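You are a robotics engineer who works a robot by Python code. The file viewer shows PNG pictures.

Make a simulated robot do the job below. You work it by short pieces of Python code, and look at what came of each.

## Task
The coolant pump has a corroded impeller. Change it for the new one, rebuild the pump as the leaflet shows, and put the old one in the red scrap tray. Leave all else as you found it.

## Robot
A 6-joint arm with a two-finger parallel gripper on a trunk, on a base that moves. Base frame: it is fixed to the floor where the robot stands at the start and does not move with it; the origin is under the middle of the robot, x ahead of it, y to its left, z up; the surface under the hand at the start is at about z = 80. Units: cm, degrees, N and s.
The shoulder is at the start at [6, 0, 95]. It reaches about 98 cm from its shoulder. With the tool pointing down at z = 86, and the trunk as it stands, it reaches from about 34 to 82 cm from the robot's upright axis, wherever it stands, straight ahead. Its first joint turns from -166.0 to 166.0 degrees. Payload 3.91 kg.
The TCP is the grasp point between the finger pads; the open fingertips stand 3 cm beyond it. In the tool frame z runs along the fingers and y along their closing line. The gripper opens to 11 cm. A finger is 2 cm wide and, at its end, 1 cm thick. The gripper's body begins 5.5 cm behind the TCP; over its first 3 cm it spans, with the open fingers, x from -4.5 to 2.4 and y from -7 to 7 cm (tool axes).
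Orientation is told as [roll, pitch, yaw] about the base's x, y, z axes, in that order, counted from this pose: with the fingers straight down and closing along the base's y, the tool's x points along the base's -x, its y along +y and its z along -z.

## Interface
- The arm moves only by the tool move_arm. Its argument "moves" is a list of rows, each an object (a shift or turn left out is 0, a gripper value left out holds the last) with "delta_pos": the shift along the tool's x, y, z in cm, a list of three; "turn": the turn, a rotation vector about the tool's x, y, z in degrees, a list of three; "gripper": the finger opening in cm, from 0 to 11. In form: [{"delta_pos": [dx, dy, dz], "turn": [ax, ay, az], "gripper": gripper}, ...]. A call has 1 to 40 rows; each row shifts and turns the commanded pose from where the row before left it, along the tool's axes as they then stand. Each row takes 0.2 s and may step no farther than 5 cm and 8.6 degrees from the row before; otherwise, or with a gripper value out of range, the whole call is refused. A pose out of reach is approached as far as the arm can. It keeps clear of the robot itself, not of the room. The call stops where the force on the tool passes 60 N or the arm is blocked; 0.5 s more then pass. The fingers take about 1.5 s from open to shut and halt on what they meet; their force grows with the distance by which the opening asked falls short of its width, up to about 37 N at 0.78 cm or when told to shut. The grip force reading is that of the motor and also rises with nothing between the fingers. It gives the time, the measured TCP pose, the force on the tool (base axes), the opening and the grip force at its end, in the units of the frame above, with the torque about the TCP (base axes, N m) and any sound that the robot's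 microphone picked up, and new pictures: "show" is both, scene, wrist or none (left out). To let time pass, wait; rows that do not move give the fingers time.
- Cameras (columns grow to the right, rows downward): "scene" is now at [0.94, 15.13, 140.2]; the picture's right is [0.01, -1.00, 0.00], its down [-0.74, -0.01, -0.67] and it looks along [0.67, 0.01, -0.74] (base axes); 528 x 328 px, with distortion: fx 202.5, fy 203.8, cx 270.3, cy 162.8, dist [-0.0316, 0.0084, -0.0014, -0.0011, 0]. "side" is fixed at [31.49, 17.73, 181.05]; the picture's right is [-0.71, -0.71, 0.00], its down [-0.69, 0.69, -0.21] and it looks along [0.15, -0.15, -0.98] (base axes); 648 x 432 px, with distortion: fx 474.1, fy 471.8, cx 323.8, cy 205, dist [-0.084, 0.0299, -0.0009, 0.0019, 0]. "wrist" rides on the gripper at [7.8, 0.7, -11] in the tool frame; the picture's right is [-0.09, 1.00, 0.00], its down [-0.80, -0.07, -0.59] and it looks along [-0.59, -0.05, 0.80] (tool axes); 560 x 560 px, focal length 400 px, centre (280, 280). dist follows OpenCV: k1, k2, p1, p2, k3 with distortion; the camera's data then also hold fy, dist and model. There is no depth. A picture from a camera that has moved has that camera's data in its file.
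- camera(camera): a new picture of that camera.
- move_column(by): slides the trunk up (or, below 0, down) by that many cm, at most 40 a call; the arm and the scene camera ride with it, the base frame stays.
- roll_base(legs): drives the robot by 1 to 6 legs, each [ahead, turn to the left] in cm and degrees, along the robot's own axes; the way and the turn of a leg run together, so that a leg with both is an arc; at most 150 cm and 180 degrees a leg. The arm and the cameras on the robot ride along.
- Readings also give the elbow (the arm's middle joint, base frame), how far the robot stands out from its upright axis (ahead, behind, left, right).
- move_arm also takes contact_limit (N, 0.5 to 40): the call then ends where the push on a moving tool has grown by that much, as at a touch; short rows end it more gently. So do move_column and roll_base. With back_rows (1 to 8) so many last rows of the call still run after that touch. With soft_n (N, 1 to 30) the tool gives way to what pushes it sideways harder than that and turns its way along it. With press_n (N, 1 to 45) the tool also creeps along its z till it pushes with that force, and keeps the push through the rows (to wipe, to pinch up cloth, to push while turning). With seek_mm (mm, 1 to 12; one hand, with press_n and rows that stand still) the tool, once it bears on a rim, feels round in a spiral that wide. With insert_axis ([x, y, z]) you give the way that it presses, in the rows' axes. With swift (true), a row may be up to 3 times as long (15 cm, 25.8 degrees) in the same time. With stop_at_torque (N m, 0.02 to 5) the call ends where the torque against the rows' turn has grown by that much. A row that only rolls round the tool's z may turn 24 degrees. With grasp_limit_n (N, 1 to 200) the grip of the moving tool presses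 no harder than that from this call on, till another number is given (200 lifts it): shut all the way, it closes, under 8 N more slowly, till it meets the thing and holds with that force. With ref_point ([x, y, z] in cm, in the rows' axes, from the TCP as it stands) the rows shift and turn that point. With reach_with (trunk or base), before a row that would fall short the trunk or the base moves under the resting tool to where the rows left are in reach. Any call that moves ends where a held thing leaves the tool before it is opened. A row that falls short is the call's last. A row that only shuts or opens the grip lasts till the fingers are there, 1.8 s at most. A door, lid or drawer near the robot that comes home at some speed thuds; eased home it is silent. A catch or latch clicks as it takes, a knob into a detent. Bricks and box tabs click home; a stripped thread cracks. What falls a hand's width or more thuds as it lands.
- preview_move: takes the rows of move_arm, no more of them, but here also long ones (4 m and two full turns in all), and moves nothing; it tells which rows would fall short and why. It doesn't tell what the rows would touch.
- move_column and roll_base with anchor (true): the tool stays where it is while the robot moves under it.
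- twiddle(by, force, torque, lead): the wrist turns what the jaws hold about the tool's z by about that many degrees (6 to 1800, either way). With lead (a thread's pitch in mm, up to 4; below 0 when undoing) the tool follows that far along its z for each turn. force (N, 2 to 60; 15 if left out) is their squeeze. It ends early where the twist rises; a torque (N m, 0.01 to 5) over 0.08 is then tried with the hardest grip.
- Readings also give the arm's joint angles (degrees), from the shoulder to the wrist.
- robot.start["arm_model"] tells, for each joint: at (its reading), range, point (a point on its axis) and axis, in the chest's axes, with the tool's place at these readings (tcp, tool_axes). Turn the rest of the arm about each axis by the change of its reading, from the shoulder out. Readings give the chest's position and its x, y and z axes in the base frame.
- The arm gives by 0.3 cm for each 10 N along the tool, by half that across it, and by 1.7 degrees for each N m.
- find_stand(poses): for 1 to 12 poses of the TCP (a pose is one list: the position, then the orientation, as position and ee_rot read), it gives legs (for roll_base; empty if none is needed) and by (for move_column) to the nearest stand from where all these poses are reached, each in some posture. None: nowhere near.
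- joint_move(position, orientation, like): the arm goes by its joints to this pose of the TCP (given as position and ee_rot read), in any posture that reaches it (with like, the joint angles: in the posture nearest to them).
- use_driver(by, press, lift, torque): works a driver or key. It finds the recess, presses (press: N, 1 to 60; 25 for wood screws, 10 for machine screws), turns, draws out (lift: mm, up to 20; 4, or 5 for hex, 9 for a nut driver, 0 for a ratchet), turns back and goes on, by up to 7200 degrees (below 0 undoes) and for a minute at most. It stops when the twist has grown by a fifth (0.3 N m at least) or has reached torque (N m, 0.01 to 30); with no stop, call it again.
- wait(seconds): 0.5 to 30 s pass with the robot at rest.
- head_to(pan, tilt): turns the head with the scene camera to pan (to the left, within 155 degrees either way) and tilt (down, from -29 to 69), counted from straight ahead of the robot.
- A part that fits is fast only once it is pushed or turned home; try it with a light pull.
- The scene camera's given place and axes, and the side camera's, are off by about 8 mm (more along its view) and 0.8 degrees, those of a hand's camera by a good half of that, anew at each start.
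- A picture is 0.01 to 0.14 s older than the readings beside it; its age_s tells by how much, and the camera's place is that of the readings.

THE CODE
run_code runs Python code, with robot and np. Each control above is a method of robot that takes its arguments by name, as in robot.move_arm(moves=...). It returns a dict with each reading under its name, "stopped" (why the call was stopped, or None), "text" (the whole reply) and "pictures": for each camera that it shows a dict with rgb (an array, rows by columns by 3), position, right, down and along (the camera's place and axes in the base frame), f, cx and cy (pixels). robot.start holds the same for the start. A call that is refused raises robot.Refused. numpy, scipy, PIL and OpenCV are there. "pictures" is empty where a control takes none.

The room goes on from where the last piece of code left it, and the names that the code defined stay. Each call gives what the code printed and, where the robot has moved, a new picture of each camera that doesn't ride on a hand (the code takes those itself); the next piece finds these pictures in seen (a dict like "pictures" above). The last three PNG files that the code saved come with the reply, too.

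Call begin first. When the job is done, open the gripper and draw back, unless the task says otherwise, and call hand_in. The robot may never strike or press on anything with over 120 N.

Request:
begin()

```text
The code runs in /workdir/runs/start0.
clock: 0.0
position: [39.05, 18.03, 108.8]
ee_rot: [-0.1, -0.1, 0.1]
wrist_force: [-0.1, -0.8, -0.9]
wrist_torque: [0.01, -0.01, 0.01]
opening: 11.02
grip_force: 0.1
joint angles: [-28.6, -4.2, 0.0, 109.2, 0.0, 75.0, 28.6]
elbow: [6.84, 0.48, 135.13]
trunk travel left (down, up): [-37.5, 23.5]
robot x, y, heading: [-0.38, -0.21, -0.1]
stands out: [44.3, 26.0, 26.3, 26.3]
chest position: [-0.03, -0.04, 95.05]
chest axes: [[1.0, 0.0, 0.0], [0.0, 1.0, 0.0], [0.0, 0.0, 1.0]]
head pan, tilt: [0.8, 47.9]
at 0 s; pictures: scene, side
```

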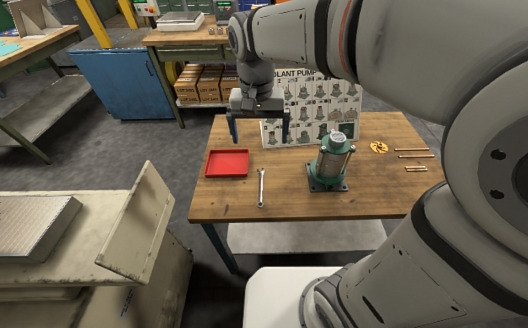

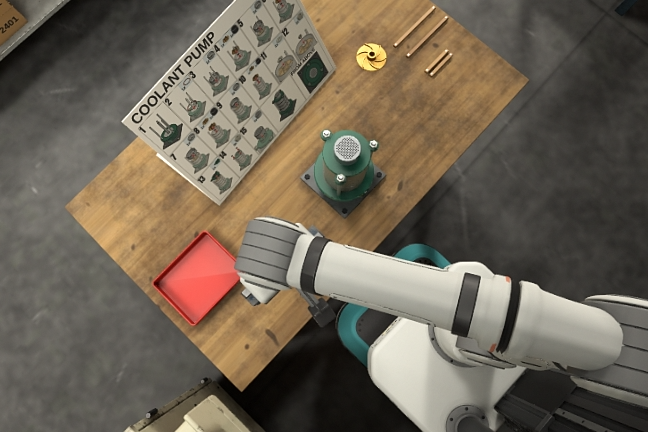

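```python
import numpy as np, cv2
from PIL import Image
s=robot.start
for k,v in s.items():
    if k!='pictures': print(k,v)
for k,p in s['pictures'].items():
    print(k,{a:b for a,b in p.items() if a!='rgb'})
def save(img,name,scale=1,box=None):
    if isinstance(img,dict): img=img['rgb']
    im=Image.fromarray(np.asarray(img).astype(np.uint8))
    if box: im=im.crop(box)
    if scale!=1: im=im.resize((int(im.width*scale),int(im.height*scale)),Image.BICUBIC)
    im.save(name)
r=robot.camera(camera='wrist')
print(r['text'])
save(r['pictures']['wrist'],'w.png',1.5)
save(s['pictures']['side'],'side.png',2.2)
save(s['pictures']['scene'],'scene.png',4,(180,50,460,240))
```

```text
stopped None
text clock: 0.0
position: [39.05, 18.03, 108.8]
ee_rot: [-0.1, -0.1, 0.1]
wrist_force: [-0.1, -0.8, -0.9]
wrist_torque: [0.01, -0.01, 0.01]
opening: 11.02
grip_force: 0.1
joint angles: [-28.6, -4.2, 0.0, 109.2, 0.0, 75.0, 28.6]
elbow: [6.84, 0.48, 135.13]
trunk travel left (down, up): [-37.5, 23.5]
robot x, y, heading: [-0.38, -0.21, -0.1]
stands out: [44.3, 26.0, 26.3, 26.3]
chest position: [-0.03, -0.04, 95.05]
chest axes: [[1.0, 0.0, 0.0], [0.0, 1.0, 0.0], [0.0, 0.0, 1.0]]
head pan, tilt: [0.8, 47.9]
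clock 0.0
position [39.05, 18.03, 108.8]
ee_rot [-0.1, -0.1, 0.1]
wrist_force [-0.1, -0.8, -0.9]
wrist_torque [0.01, -0.01, 0.01]
opening 11.02
grip_force 0.1
joint angles [-28.6, -4.2, 0.0, 109.2, 0.0, 75.0, 28.6]
elbow [6.84, 0.48, 135.13]
trunk travel left (down, up) [-37.5, 23.5]
robot x, y, heading [-0.38, -0.21, -0.1]
stands out [44.3, 26.0, 26.3, 26.3]
chest position [-0.03, -0.04, 95.05]
chest axes [[1.0, 0.0, 0.0], [0.0, 1.0, 0.0], [0.0, 0.0, 1.0]]
head pan, tilt [0.8, 47.9]
arm_model {'at': [-28.57, -4.18, 0.0, 109.19, 0.0, 74.99, 28.57], 'range': [[-164.0, 164.0], [-84.0, 118.0], [0.0, 0.0], [2.0, 147.0], [-164.0, 164.0], [-115.0, 115.0], [-172.0, 172.0]], 'point': [[6.0, 0.0, -15.98], [6.0, 0.0, 0.02], [5.23, -0.42, 11.98], [6.75, 0.4, 40.18], [17.65, 6.34, 40.77], [38.99, 17.96, 34.26], [38.99, 17.96, 27.26]], 'axis': [[0.0, 0.0, -1.0], [-0.4783, 0.8782, 0.0], [0.0, 0.0, 0.0], [-0.4783, 0.8782, 0.0], [0.8483, 0.462, -0.2589], [-0.4783, 0.8782, 0.0], [0.0001, 0.0, -1.0]], 'slides': [False, False, False, False, False, False, False], 'tcp': [38.99, 17.96, 13.76], 'tool_axes': [[-1.0, 0.0, -0.0001], [0.0, 1.0, 0.0], [0.0001, 0.0, -1.0]]}
scene {'position': array([  0.94,  15.13, 140.2 ]), 'right': array([ 0.0148, -0.9999,  0.    ]), 'down': array([-0.7424, -0.011 , -0.6699]), 'along': array([ 0.6698,  0.0099, -0.7424]), 'f': 202.5, 'cx': 270.3, 'cy': 162.8, 'fy': 203.8, 'dist': array([-0.0316,  0.0084, -0.0014, -0.0011,  0.    ]), 'model': 'radial', 'age_s': 0.113}
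wrist {'position': array([ 31.41,  18.62, 119.79]), 'right': array([8.720e-02, 9.962e-01, 1.000e-04]), 'down': array([ 0.8013, -0.0702,  0.5942]), 'along': array([ 0.592 , -0.0518, -0.8043]), 'f': 399.6, 'cx': 280.0, 'cy': 280.0, 'age_s': 0.115}
side {'position': array([ 31.49,  17.73, 181.05]), 'right': array([-0.7071, -0.7071,  0.    ]), 'down': array([-0.6908,  0.6908, -0.2136]), 'along': array([ 0.151 , -0.151 , -0.9769]), 'f': 474.1, 'cx': 323.8, 'cy': 205.0, 'fy': 471.8, 'dist': array([-0.084 ,  0.0299, -0.0009,  0.0019,  0.    ]), 'model': 'radial', 'age_s': 0.1}
taken
at 0 s; pictures: w.png, side.png, scene.png
```

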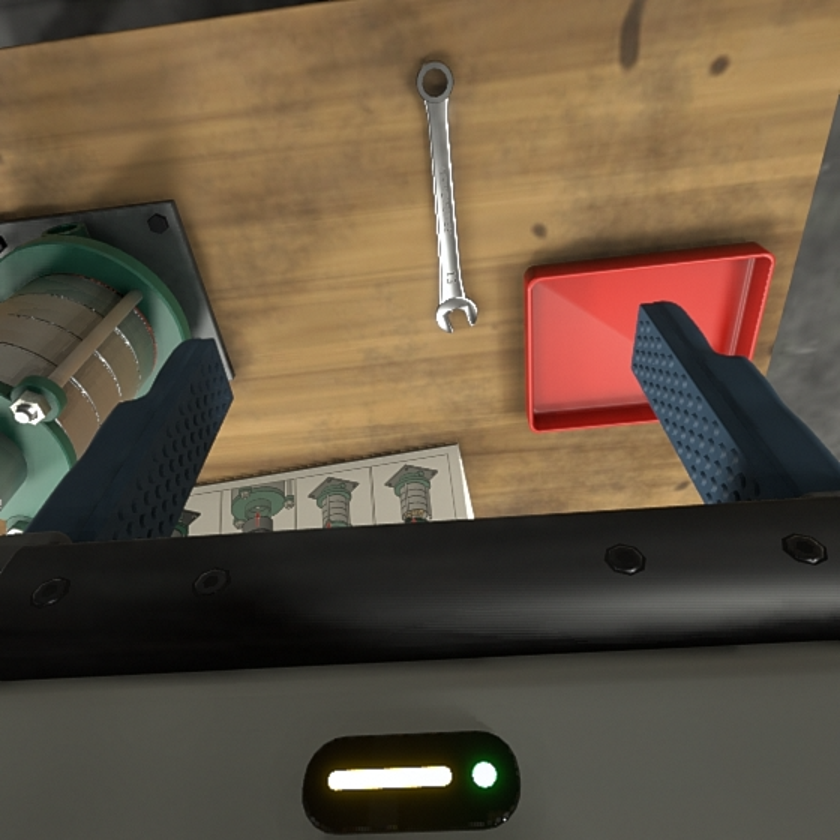

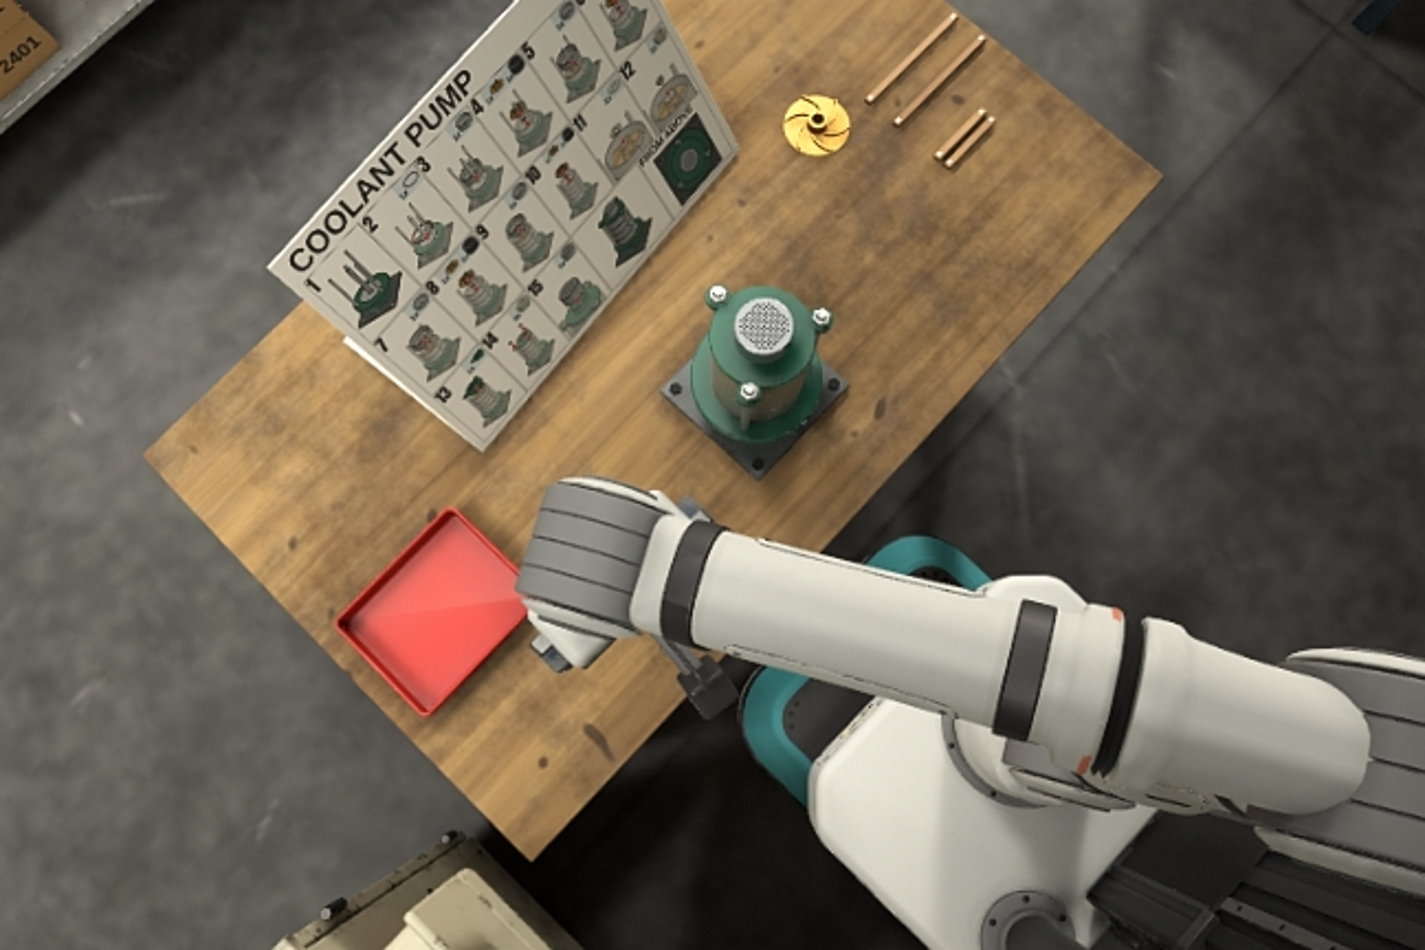

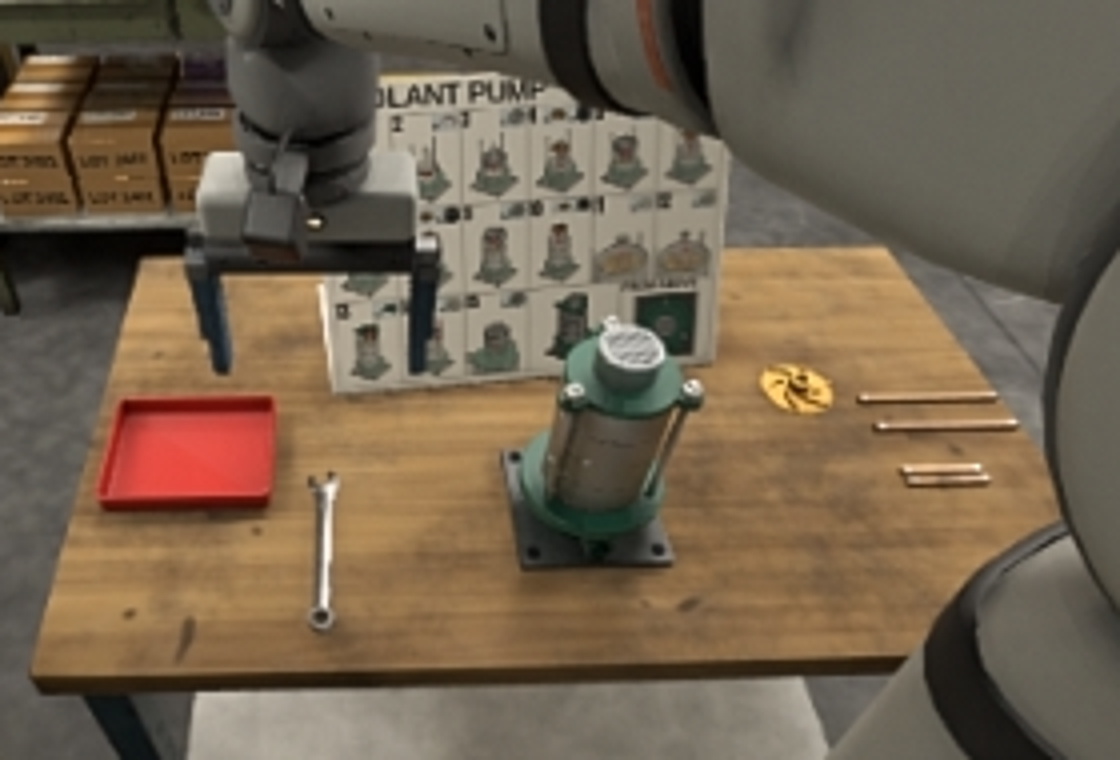

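```python
from scipy.spatial.transform import Rotation as Rot
R0=np.diag([-1.,1,-1])
def Rof(e): return Rot.from_euler('xyz',e,degrees=True).as_matrix()@R0
def eof(R): return Rot.from_matrix(R@R0.T).as_euler('xyz',degrees=True)
def ray(p,u,v):
    f=p['f'];fy=p.get('fy',f)
    if 'dist' in p and p['dist'] is not None:
        K=np.array([[f,0,p['cx']],[0,fy,p['cy']],[0,0,1.]])
        x,y=cv2.undistortPoints(np.array([[[u,v]]],float),K,np.array(p['dist'],float))[0,0]
    else: x=(u-p['cx'])/f;y=(v-p['cy'])/fy
    d=x*np.array(p['right'])+y*np.array(p['down'])+np.array(p['along'])
    return np.array(p['position'],float),d/np.linalg.norm(d)
def onz(p,u,v,z):
    o,d=ray(p,u,v); return o+d*(z-o[2])/d[2]
def proj(p,X):
    X=np.atleast_2d(X)-np.array(p['position'])
    c=np.stack([X@p['right'],X@p['down'],X@p['along']],1)
    x=c[:,0]/c[:,2];y=c[:,1]/c[:,2]
    if 'dist' in p:
        k1,k2,p1,p2,k3=p['dist'];r2=x*x+y*y;q=1+k1*r2+k2*r2**2+k3*r2**3
        x,y=x*q+2*p1*x*y+p2*(r2+2*x*x),y*q+p1*(r2+2*y*y)+2*p2*x*y
    return np.stack([p['f']*x+p['cx'],p.get('fy',p['f'])*y+p['cy']],1)
def tri(obs):
    A=np.zeros((3,3));b=np.zeros(3)
    for p,u,v in obs:
        o,d=ray(p,u,v);M=np.eye(3)-np.outer(d,d);A+=M;b+=M@o
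    X=np.linalg.solve(A,b)
    return X,[np.round(proj(p,X)[0]-[u,v],1) for p,u,v in obs]
np.set_printoptions(precision=2,suppress=True,linewidth=150)
SD=s['pictures']['side'];SC=s['pictures']['scene'];W0=r['pictures']['wrist']
def sd(u,v):return (SD,u/2.2,v/2.2)
def sc(u,v):return (SC,180+u/4,50+v/4)
for n,a,b in [('leaf BL',(485,450),(333,392)),('leaf BR',(737,155),(716,362)),('imp',(818,122),(797,385)),('pumptop',(765,324),(632,347)),('nutL',(749,391),(573,392)),('nutR',(822,316),(692,388)),('nutB',(717,294),(611,323)),('tableFL',(532,858),(32,678)),('tableBL',(145,457),(140,258)),('plateFL',(760,476),(521,566)),('plateFR',(850,385),(675,562)),('tray BL',(337,625),(122,398))]:
    print(n,*tri([sd(*a),sc(*b)]))
for n,a in [('tableFR',(1163,177)),('rod1a',(868,102)),('rod1b',(955,17)),('rod2a',(897,124)),('rod2b',(982,38)),('r3a',(938,157)),('r3b',(983,112)),('r4a',(948,165)),('r4b',(993,120))]:
    print(n,onz(*sd(*a),80))
for z in (100,105,110):print(onz(*sd(268,267),z))
```

```text
leaf BL [62.91 18.55 80.8 ] [array([-1.5,  1.7]), array([ 1.1, -0.1])]
leaf BR [ 67.64 -22.41  81.34] [array([ 1.1, -0.7]), array([-0.7, -0. ])]
imp [ 64.53 -30.96  80.97] [array([-0.7,  0.4]), array([ 0.5, -0. ])]
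pumptop [48.68 -5.27 99.51] [array([-1.2,  0.9]), array([ 0.9, -0. ])]
nutL [45.94 -0.72 97.31] [array([-1.2,  1. ]), array([ 1., -0.])]
nutR [46.17 -9.77 97.64] [array([-1. ,  0.6]), array([ 0.7, -0. ])]
nutB [53.8  -4.94 97.68] [array([-0.7,  0.5]), array([ 0.5, -0. ])]
tableFL [31.31 42.25 78.45] [array([-1. ,  2.3]), array([ 1.6, -0.4])]
tableBL [87.   43.79 80.62] [array([-1.6,  2.1]), array([ 1.1, -0.1])]
plateFL [42.07  0.95 79.57] [array([-1.5,  1.3]), array([1.3, 0. ])]
plateFR [ 42.13 -12.35  80.31] [array([-0.3,  0.2]), array([0.2, 0. ])]
tray BL [59.71 39.94 82.73] [array([-1.1,  1.6]), array([ 1. , -0.1])]
tableFR [ 34.32 -53.4   80.  ]
rod1a [ 62.68 -37.23  80.  ]
rod1b [ 63.15 -52.    80.  ]
rod2a [ 58.66 -37.5   80.  ]
rod2b [ 59.26 -52.13  80.  ]
r3a [ 52.91 -37.72  80.  ]
r3b [ 53.1  -45.25  80.  ]
r4a [ 51.53 -37.78  80.  ]
r4b [ 51.69 -45.3   80.  ]
[ 81.83  20.46 100.  ]
[ 78.73  20.29 105.  ]
[ 75.62  20.12 110.  ]
at 0 s; pictures: none, as the robot has not moved
```

```python
ST={'r':s}
def upd(r):
    ST['r']=r; return r
def pose():
    r=ST['r']; return np.array(r['position'],float),Rof(r['ee_rot'])
def brief(r,tag=''):
    print(tag,'t',r['clock'],'p',r['position'],'e',r['ee_rot'],'F',r['wrist_force'],'T',r['wrist_torque'],'op',r['opening'],'g',r['grip_force'],'stop',r['stopped'])
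    known=('clock','position','ee_rot','wrist_force','wrist_torque','opening','grip_force','joint angles','elbow','trunk travel','robot x, y','stands out','chest ','head pan')
    for l in r['text'].split('\n'):
        if not l.startswith(known): print('   >>',l)
def mkrows(p0,Ra,p1,Rb,step=4.0,ang=7.0,grip=None):
    rv=Rot.from_matrix(Ra.T@Rb).as_rotvec()
    n=int(max(1,np.ceil(np.linalg.norm(p1-p0)/step),np.ceil(np.degrees(np.linalg.norm(rv))/ang)))
    rows=[];R=Ra.copy()
    for i in range(n):
        row={'delta_pos':[float(x) for x in R.T@((p1-p0)/n)],'turn':[float(x) for x in np.degrees(rv/n)]}
        if grip is not None: row['gripper']=float(grip)
        rows.append(row);R=R@Rot.from_rotvec(rv/n).as_matrix()
    return rows
def go(p=None,R=None,step=4.0,ang=7.0,grip=None,quiet=False,hold=0,**kw):
    p0,Ra=pose()
    p1=p0 if p is None else np.array(p,float)
    Rb=Ra if R is None else (Rof(R) if np.ndim(R)==1 else R)
    rows=mkrows(p0,Ra,p1,Rb,step,ang,grip)+[{}]*hold
    while rows:
        r=upd(robot.move_arm(moves=rows[:40],**kw));rows=rows[40:]
        if r['stopped']:break
    if not quiet or r['stopped']: brief(r)
    return r
def prev(p,R):
    p0,Ra=pose();Rb=Rof(R) if np.ndim(R)==1 else R
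    print(robot.preview_move(moves=mkrows(p0,Ra,np.array(p,float),Rb))['text'])
def cam(c='wrist'):
    r=upd(robot.camera(camera=c));p=r['pictures'][c];p['tcp']=np.array(r['position']);p['R']=Rof(r['ee_rot']);return p
CAMT=np.array([7.8,0.7,-11.])
def lookpose(target,dist,pitch,yaw=0,off=24):
    # view direction 'pitch' degrees from straight down, towards heading yaw
    R=Rof([0,-(pitch-off),yaw])
    d=Rot.from_euler('z',yaw,degrees=True).apply([np.sin(np.radians(pitch)),0,-np.cos(np.radians(pitch))])
    c=np.array(target)-dist*d
    return c-R@CAMT,R
p,R=lookpose([71.5,-1.2,95],38,58,6);print(p,eof(R),R[:,2])
prev(p,R)
```

```text
[ 52.07  -3.95 110.38] [  0. -34.   6.] [ 0.56  0.06 -0.83]
every row is in reach
at 0 s; pictures: scene, side
```

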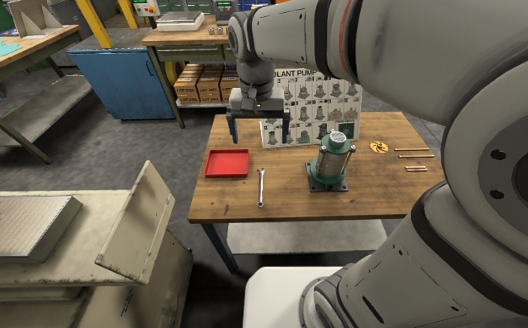

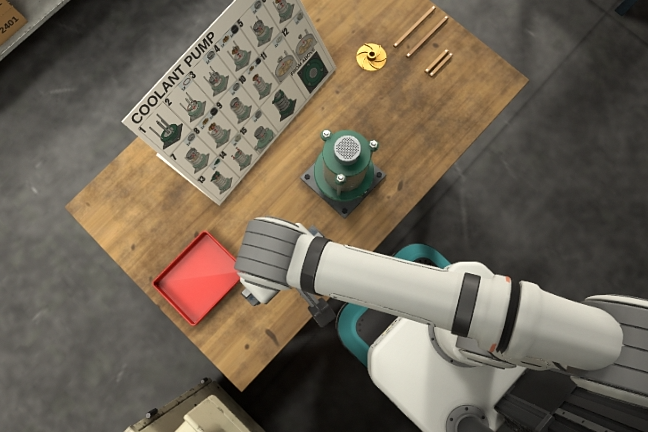

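```python
go([45,10,113],[0,-20,3])
go(p+[0,0,1],R)
L0=cam()
def savew(p,name,scale=2,box=(0,0,560,380),rot=True):
    im=Image.fromarray(p['rgb']).crop(box)
    im=im.resize((int(im.width*scale),int(im.height*scale)),Image.LANCZOS)
    if rot: im=im.rotate(180)
    im.save(name)
savew(L0,'w.png',2.5)
```

```text
t 1.1 p [44.88, 10.04, 112.76] e [0.4, -19.8, 2.6] F [0.0, -0.3, 0.3] T [-0.04, 0.01, 0.01] op 11.02 g 0.0 stop None
   >> joints allow a turn about the tool's z of: [150.0, -180.0]
 t 2.4 p [52.17, -4.08, 111.52] e [0.1, -33.9, 6.3] F [-1.1, -0.4, 0.2] T [0.0, 0.01, -0.04] op 11.02 g 0.0 stop None
   >> joints allow a turn about the tool's z of: [190.0, -150.0]
Traceback (most recent call last):
  File "code4", line 4, in <module>
    L0=cam()
  File "code3", line 35, in cam
    r=upd(robot.camera(camera=c));p=r['pictures'][c];p['tcp']=np.array(r['position']);p['R']=Rof(r['ee_rot']);return p
                                                                       ~^^^^^^^^^^^^
KeyError: 'position'
at 2 s; pictures: scene, side
```

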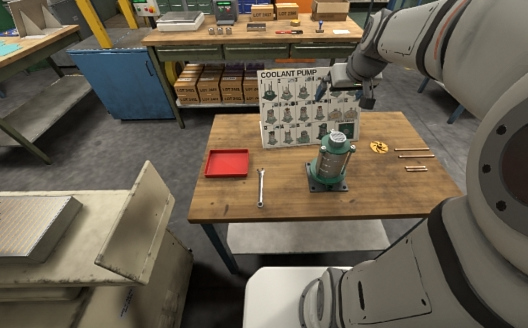

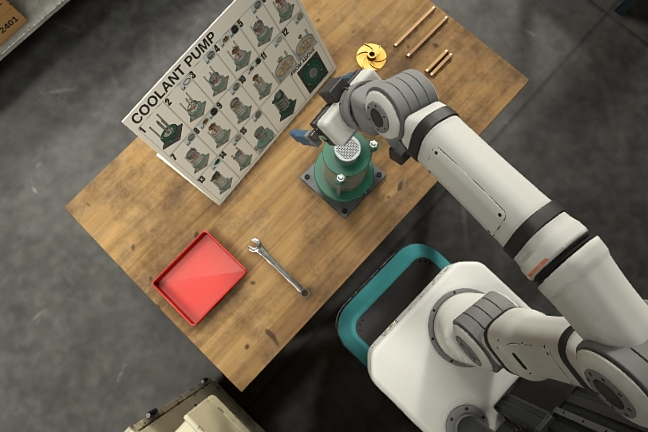

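```python
r=robot.wait(seconds=0.5);upd(r);brief(r)
def cam(c='wrist'):
    p=robot.camera(camera=c)['pictures'][c];p['tcp'],p['R']=pose();return p
def savew(p,name,scale=2,box=(0,0,560,380),rot=True):
    im=Image.fromarray(p['rgb']).crop(box)
    im=im.resize((int(im.width*scale),int(im.height*scale)),Image.LANCZOS)
    if rot: im=im.rotate(180)
    im.save(name)
L0=cam()
savew(L0,'w.png',2.5)
```

```text
t 2.9 p [52.17, -4.07, 111.51] e [0.0, -33.9, 6.3] F [0.4, -0.5, -1.0] T [-0.01, -0.01, 0.03] op 11.02 g 0.1 stop None
   >> mean force: [-0.44, -0.41, -0.1]
at 3 s; pictures: scene, side, w.png
```

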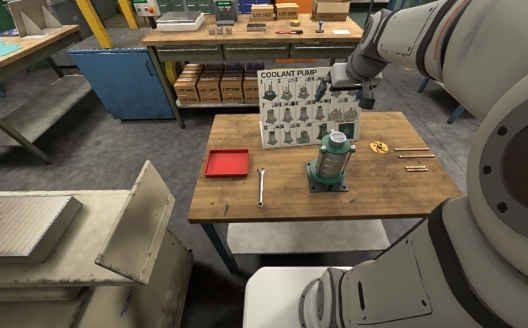

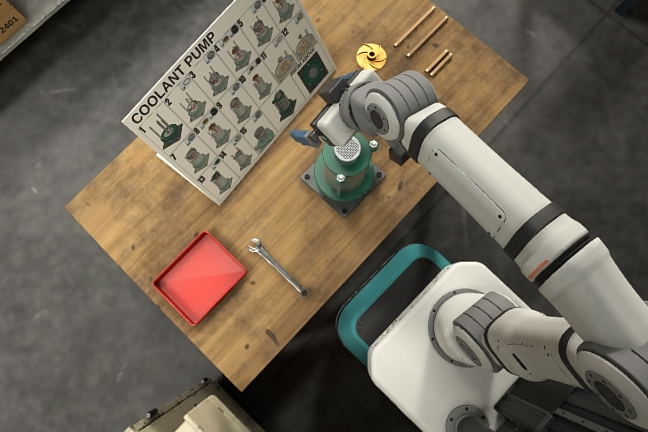

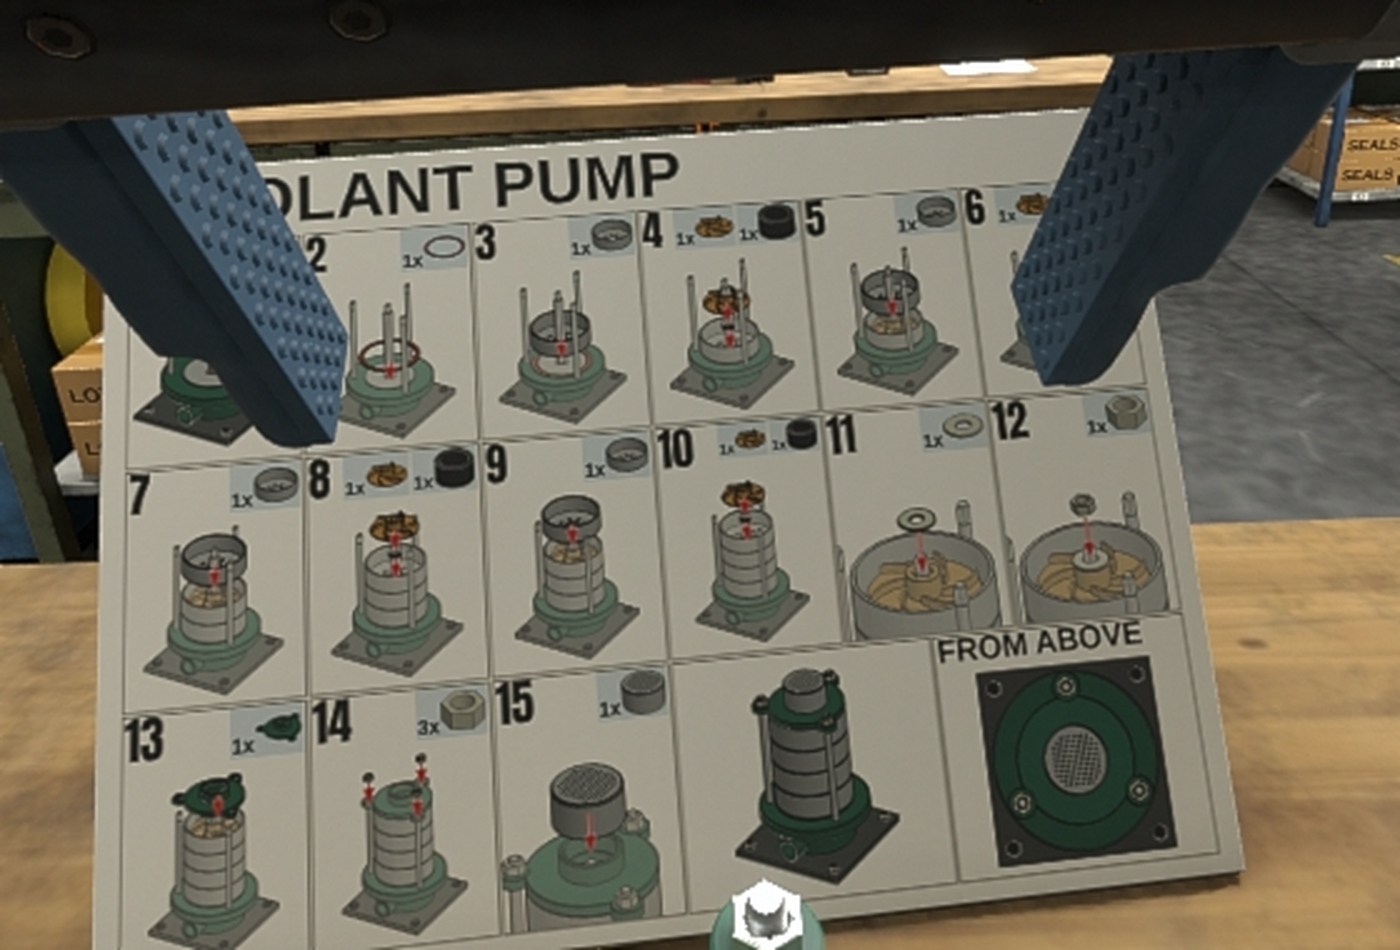

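```python
def wv(p,u,v,scale=2.5,box=(0,0,560,380)):
    return (p,box[2]-u/scale,box[3]-v/scale)
pts=[]
for n,a,b in [('BR',(1243,870),(737,155)),('3',(486,243),(424,165)),('5',(815,218),(529,53)),('7',(140,497),(382,346)),('13',(143,740),(443,395)),('12',(1010,421),(627,72)),('P',(662,175),(463,82))]:
    X,e=tri([wv(L0,*a),sd(*b)]);print(n,X,e);pts.append(X)
pts=np.array(pts);c0=pts.mean(0);n0=np.linalg.svd(pts-c0)[2][2];n0*=-np.sign(n0[0]);print(c0,n0,(pts-c0)@n0)
def onplane(p,u,v,c,n):
    o,d=ray(p,u,v);return o+d*((c-o)@n)/(d@n)
for a in [(200,350),(560,330),(1050,290),(210,600),(1090,520),(210,830),(1070,750),(1100,110)]:
    print(a,onplane(*wv(L0,*a),c0,n0))
```

```text
BR [ 67.64 -22.18  81.46] [array([ 1.3, -0. ]), array([ 0.4, -0.3])]
3 [ 77.12   5.57 103.72] [array([-1. ,  0.6]), array([-0.2,  0.6])]
5 [ 78.68  -7.56 103.77] [array([-0.6,  0.3]), array([-0.2,  0.3])]
7 [71.25 18.22 96.11] [array([-0.9,  0.7]), array([0. , 0.5])]
13 [66.97 17.36 88.82] [array([-1.2,  1.2]), array([0.1, 0.6])]
12 [ 75.46 -15.03  96.06] [array([-0.9,  0.3]), array([-0.3,  0.3])]
P [ 79.44  -1.36 105.59] [array([-0.5,  0.3]), array([-0.2,  0.3])]
[73.79 -0.71 96.51] [-0.86 -0.11  0.5 ] [ 0.01  0.1   0.21 -0.06  0.03 -0.1  -0.2 ]
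(200, 350) [ 74.1   16.47 100.72]
(560, 330) [ 75.67   2.76 100.44]
(1050, 290) [ 78.18 -16.98 100.49]
(210, 600) [69.52 15.47 92.7 ]
(1090, 520) [ 73.65 -17.76  92.6 ]
(210, 830) [65.62 14.94 85.94]
(1070, 750) [ 69.29 -16.2   85.52]
(1100, 110) [ 82.33 -19.81 106.95]
at 3 s; pictures: none, as the robot has not moved
```

```python
CMD={'p':pose()[0],'R':pose()[1]}
def sync():
    CMD['p'],CMD['R']=pose()
def go(p=None,R=None,step=4.0,ang=7.0,grip=None,quiet=False,hold=0,**kw):
    p0,Ra=CMD['p'],CMD['R']
    p1=p0.copy() if p is None else np.array(p,float)
    Rb=Ra if R is None else (Rof(R) if np.ndim(R)==1 else R)
    rows=mkrows(p0,Ra,p1,Rb,step,ang,grip)+[{}]*hold
    while rows:
        r=upd(robot.move_arm(moves=rows[:40],**kw));rows=rows[40:]
        if r['stopped']:break
    if r['stopped'] or kw.get('press_n') or kw.get('soft_n'): sync()
    else: CMD['p'],CMD['R']=p1,Rb
    if not quiet or r['stopped']: brief(r)
    return r
LL=[]
for i,t in enumerate([[72.3,11,96.8],[73.8,-1,96.8],[75.3,-12.5,96.8]]):
    p,R=lookpose(t,22.5,55,7);print(p,(p+3*R[:,2]-c0)@n0)
    go(p,R,hold=1);LL.append(cam());savew(LL[-1],f'l{i}.png',2.6)
```

```text
[ 66.35   9.56 104.29] 6.562706044270514
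 t 4.7 p [66.45, 9.44, 104.31] e [-0.6, -31.2, 7.2] F [-0.6, -0.7, 0.5] T [-0.02, 0.0, 0.0] op 11.02 g 0.1 stop None
   >> joints allow a turn about the tool's z of: [170.0, -170.0]
[ 67.85  -2.44 104.29] 6.572647752040842
 t 6.0 p [67.94, -2.72, 104.7] e [-0.4, -31.3, 7.4] F [-0.4, -0.3, -0.5] T [-0.01, -0.05, 0.03] op 11.02 g 0.0 stop None
   >> joints allow a turn about the tool's z of: [190.0, -150.0]
[ 69.35 -13.94 104.29] 6.528598515525323
 t 7.2 p [69.26, -13.98, 104.56] e [-0.3, -31.3, 7.4] F [-1.4, 0.9, 0.3] T [0.0, 0.0, 0.0] op 11.02 g 0.0 stop None
   >> joints allow a turn about the tool's z of: [200.0, -140.0]
at 7 s; pictures: scene, side, l0.png, l1.png, l2.png
```

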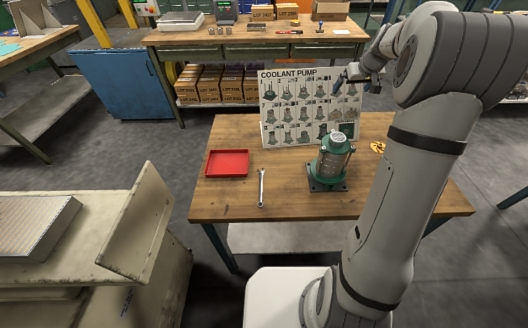

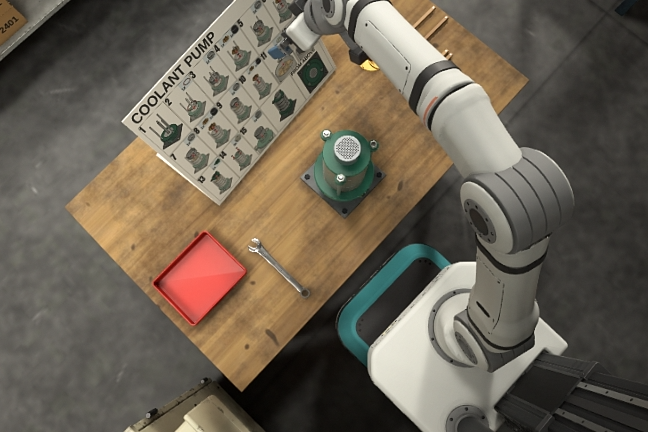

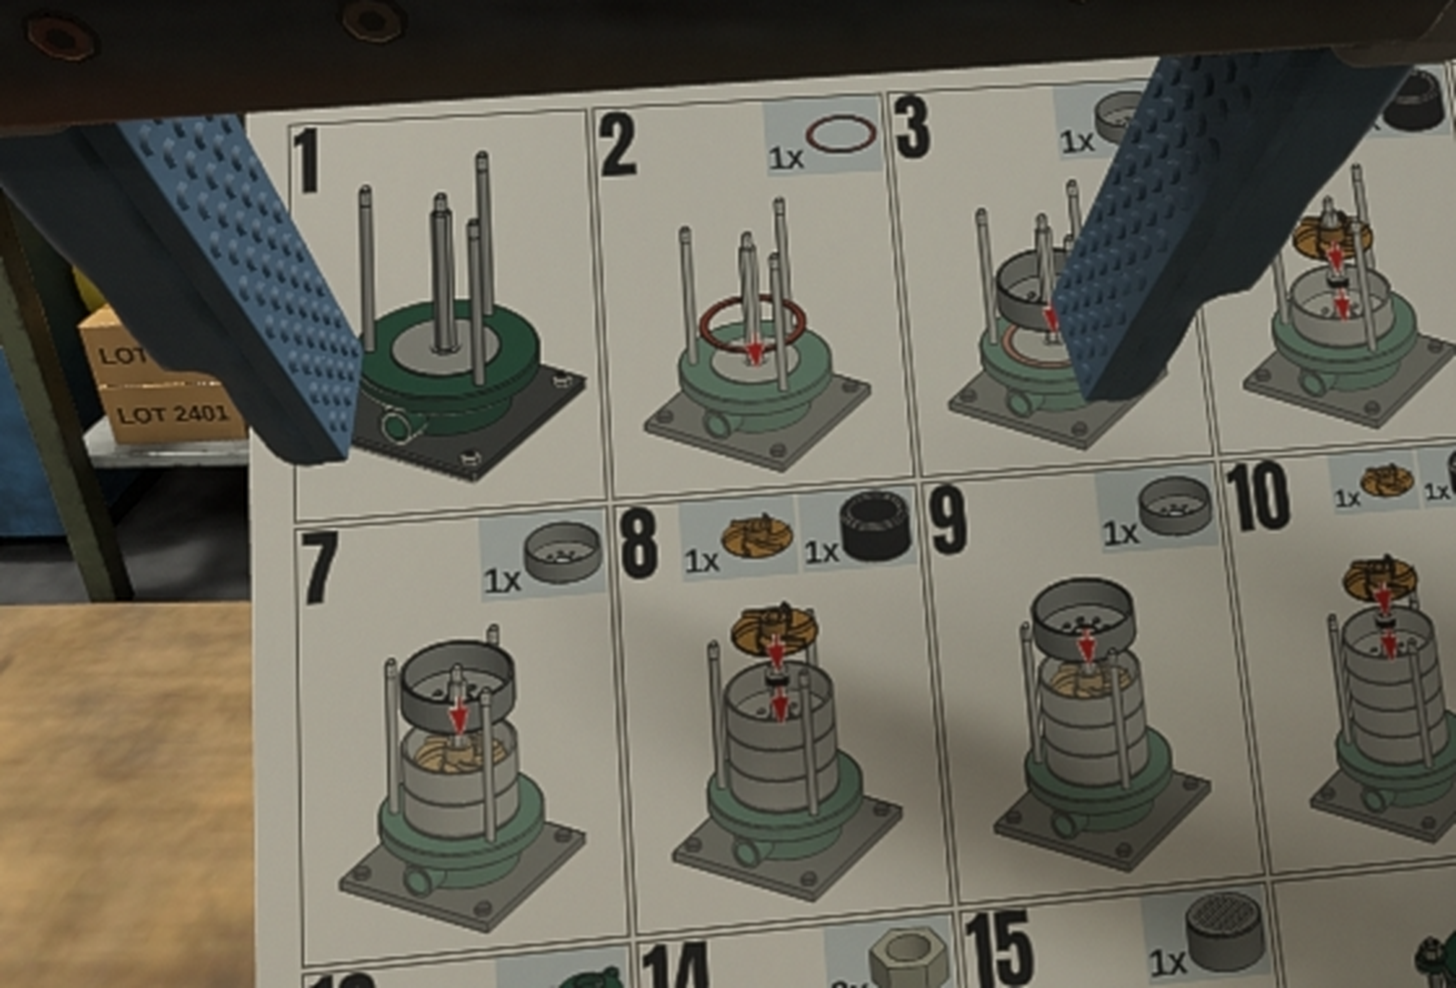

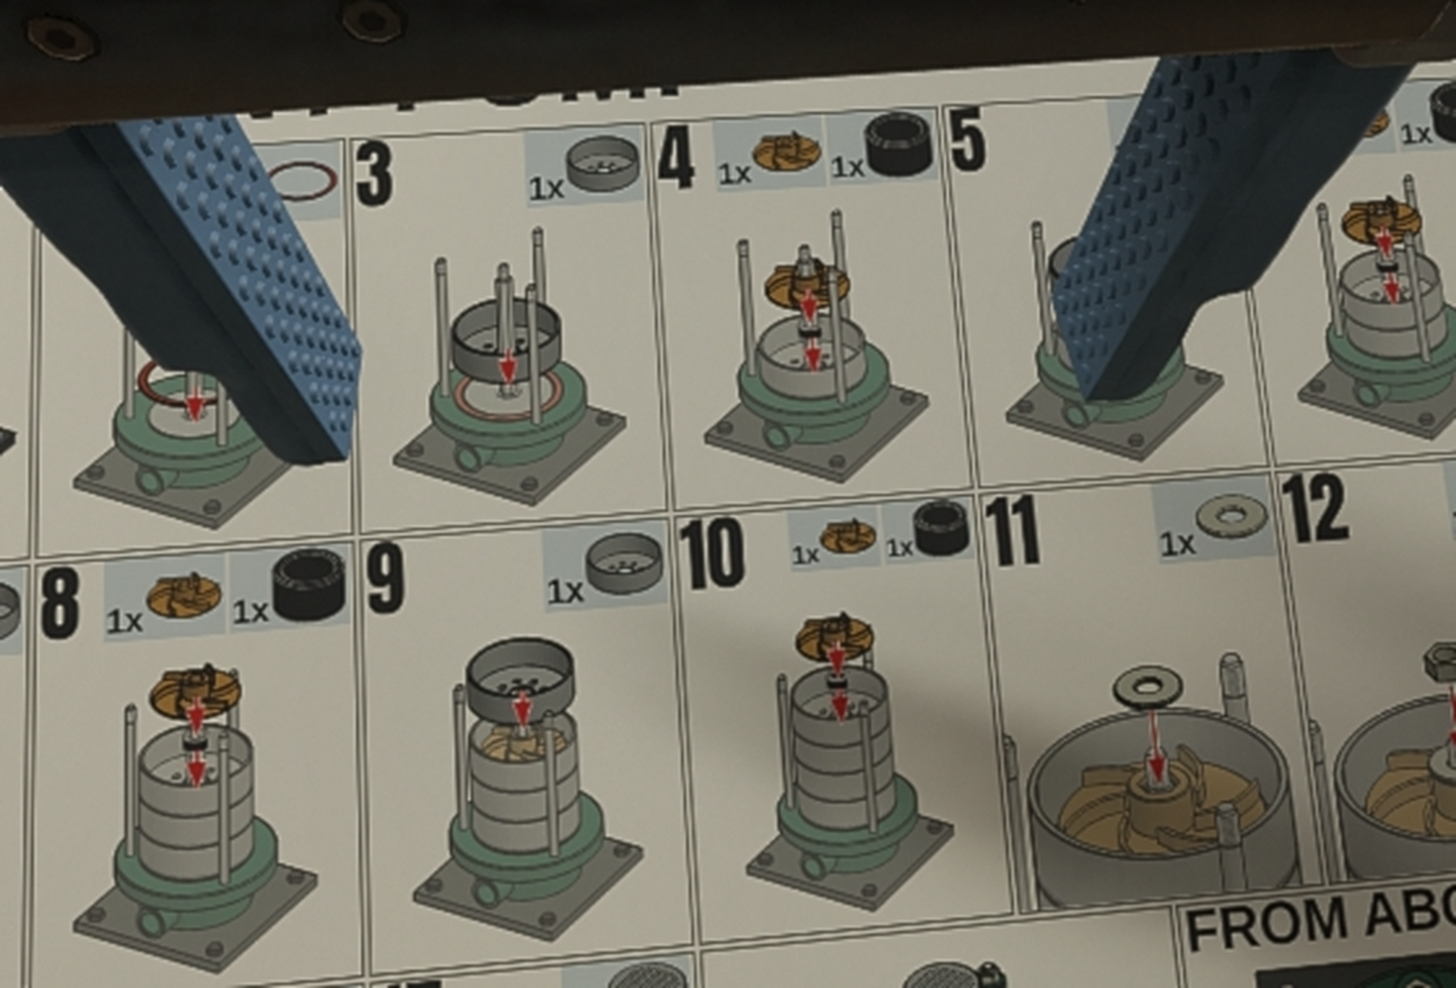

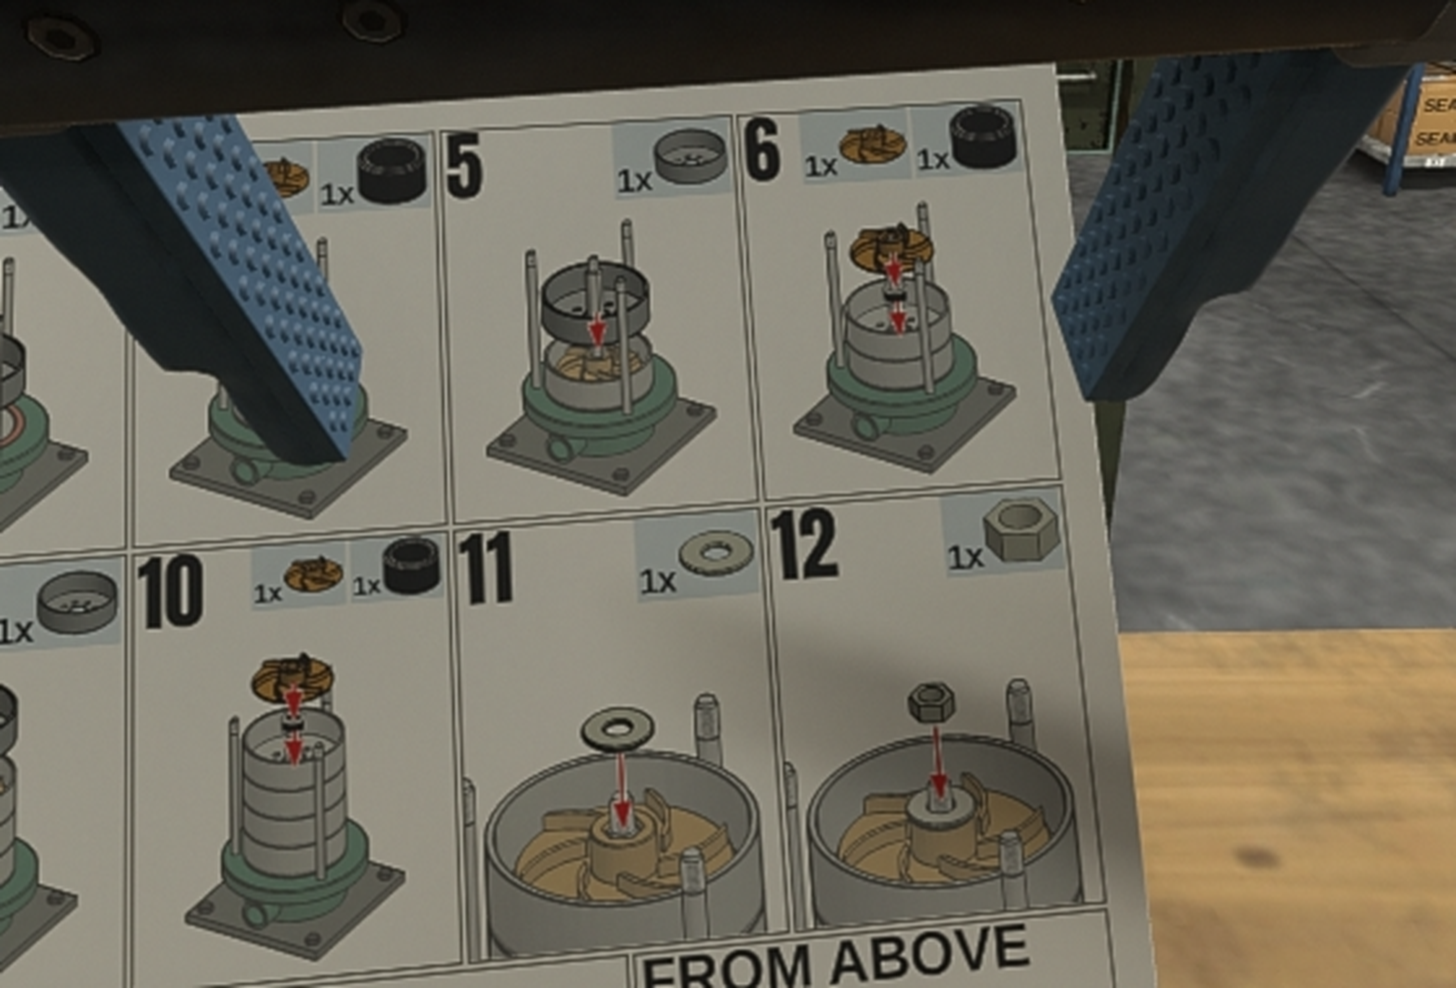

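```python
go([60,-25,108],[0,-10,0],quiet=True)
go([60,-33,98],[0,0,0],hold=2);A1=cam();savew(A1,'a1.png',2.5)
go([65,-31,90],[0,10,0],hold=2);A2=cam();savew(A2,'a2.png',2.5)
go([52,-43,93],[0,0,0],hold=2);A3=cam();savew(A3,'a3.png',2.5)
```

```text
t 10.0 p [60.03, -32.87, 98.37] e [-0.1, -0.1, -0.1] F [0.2, -0.1, -0.4] T [-0.02, 0.01, 0.0] op 11.02 g 0.1 stop None
   >> mean force: [-0.12, -0.29, -0.17]
   >> joints allow a turn about the tool's z of: [200.0, -140.0]
 t 11.4 p [65.21, -31.06, 90.38] e [-0.2, 9.9, -0.1] F [0.4, 0.4, 0.3] T [-0.02, 0.0, -0.04] op 11.02 g 0.0 stop None
   >> mean force: [0.15, 0.22, -0.32]
   >> joints allow a turn about the tool's z of: [190.0, -140.0]
 t 13.0 p [51.94, -43.18, 93.3] e [-0.1, -0.3, -0.1] F [0.4, 0.0, 0.2] T [-0.02, 0.01, 0.0] op 11.02 g 0.0 stop None
   >> mean force: [-0.24, -0.23, -0.07]
   >> joints allow a turn about the tool's z of: [210.0, -130.0]
at 13 s; pictures: scene, side, a1.png, a2.png, a3.png
```

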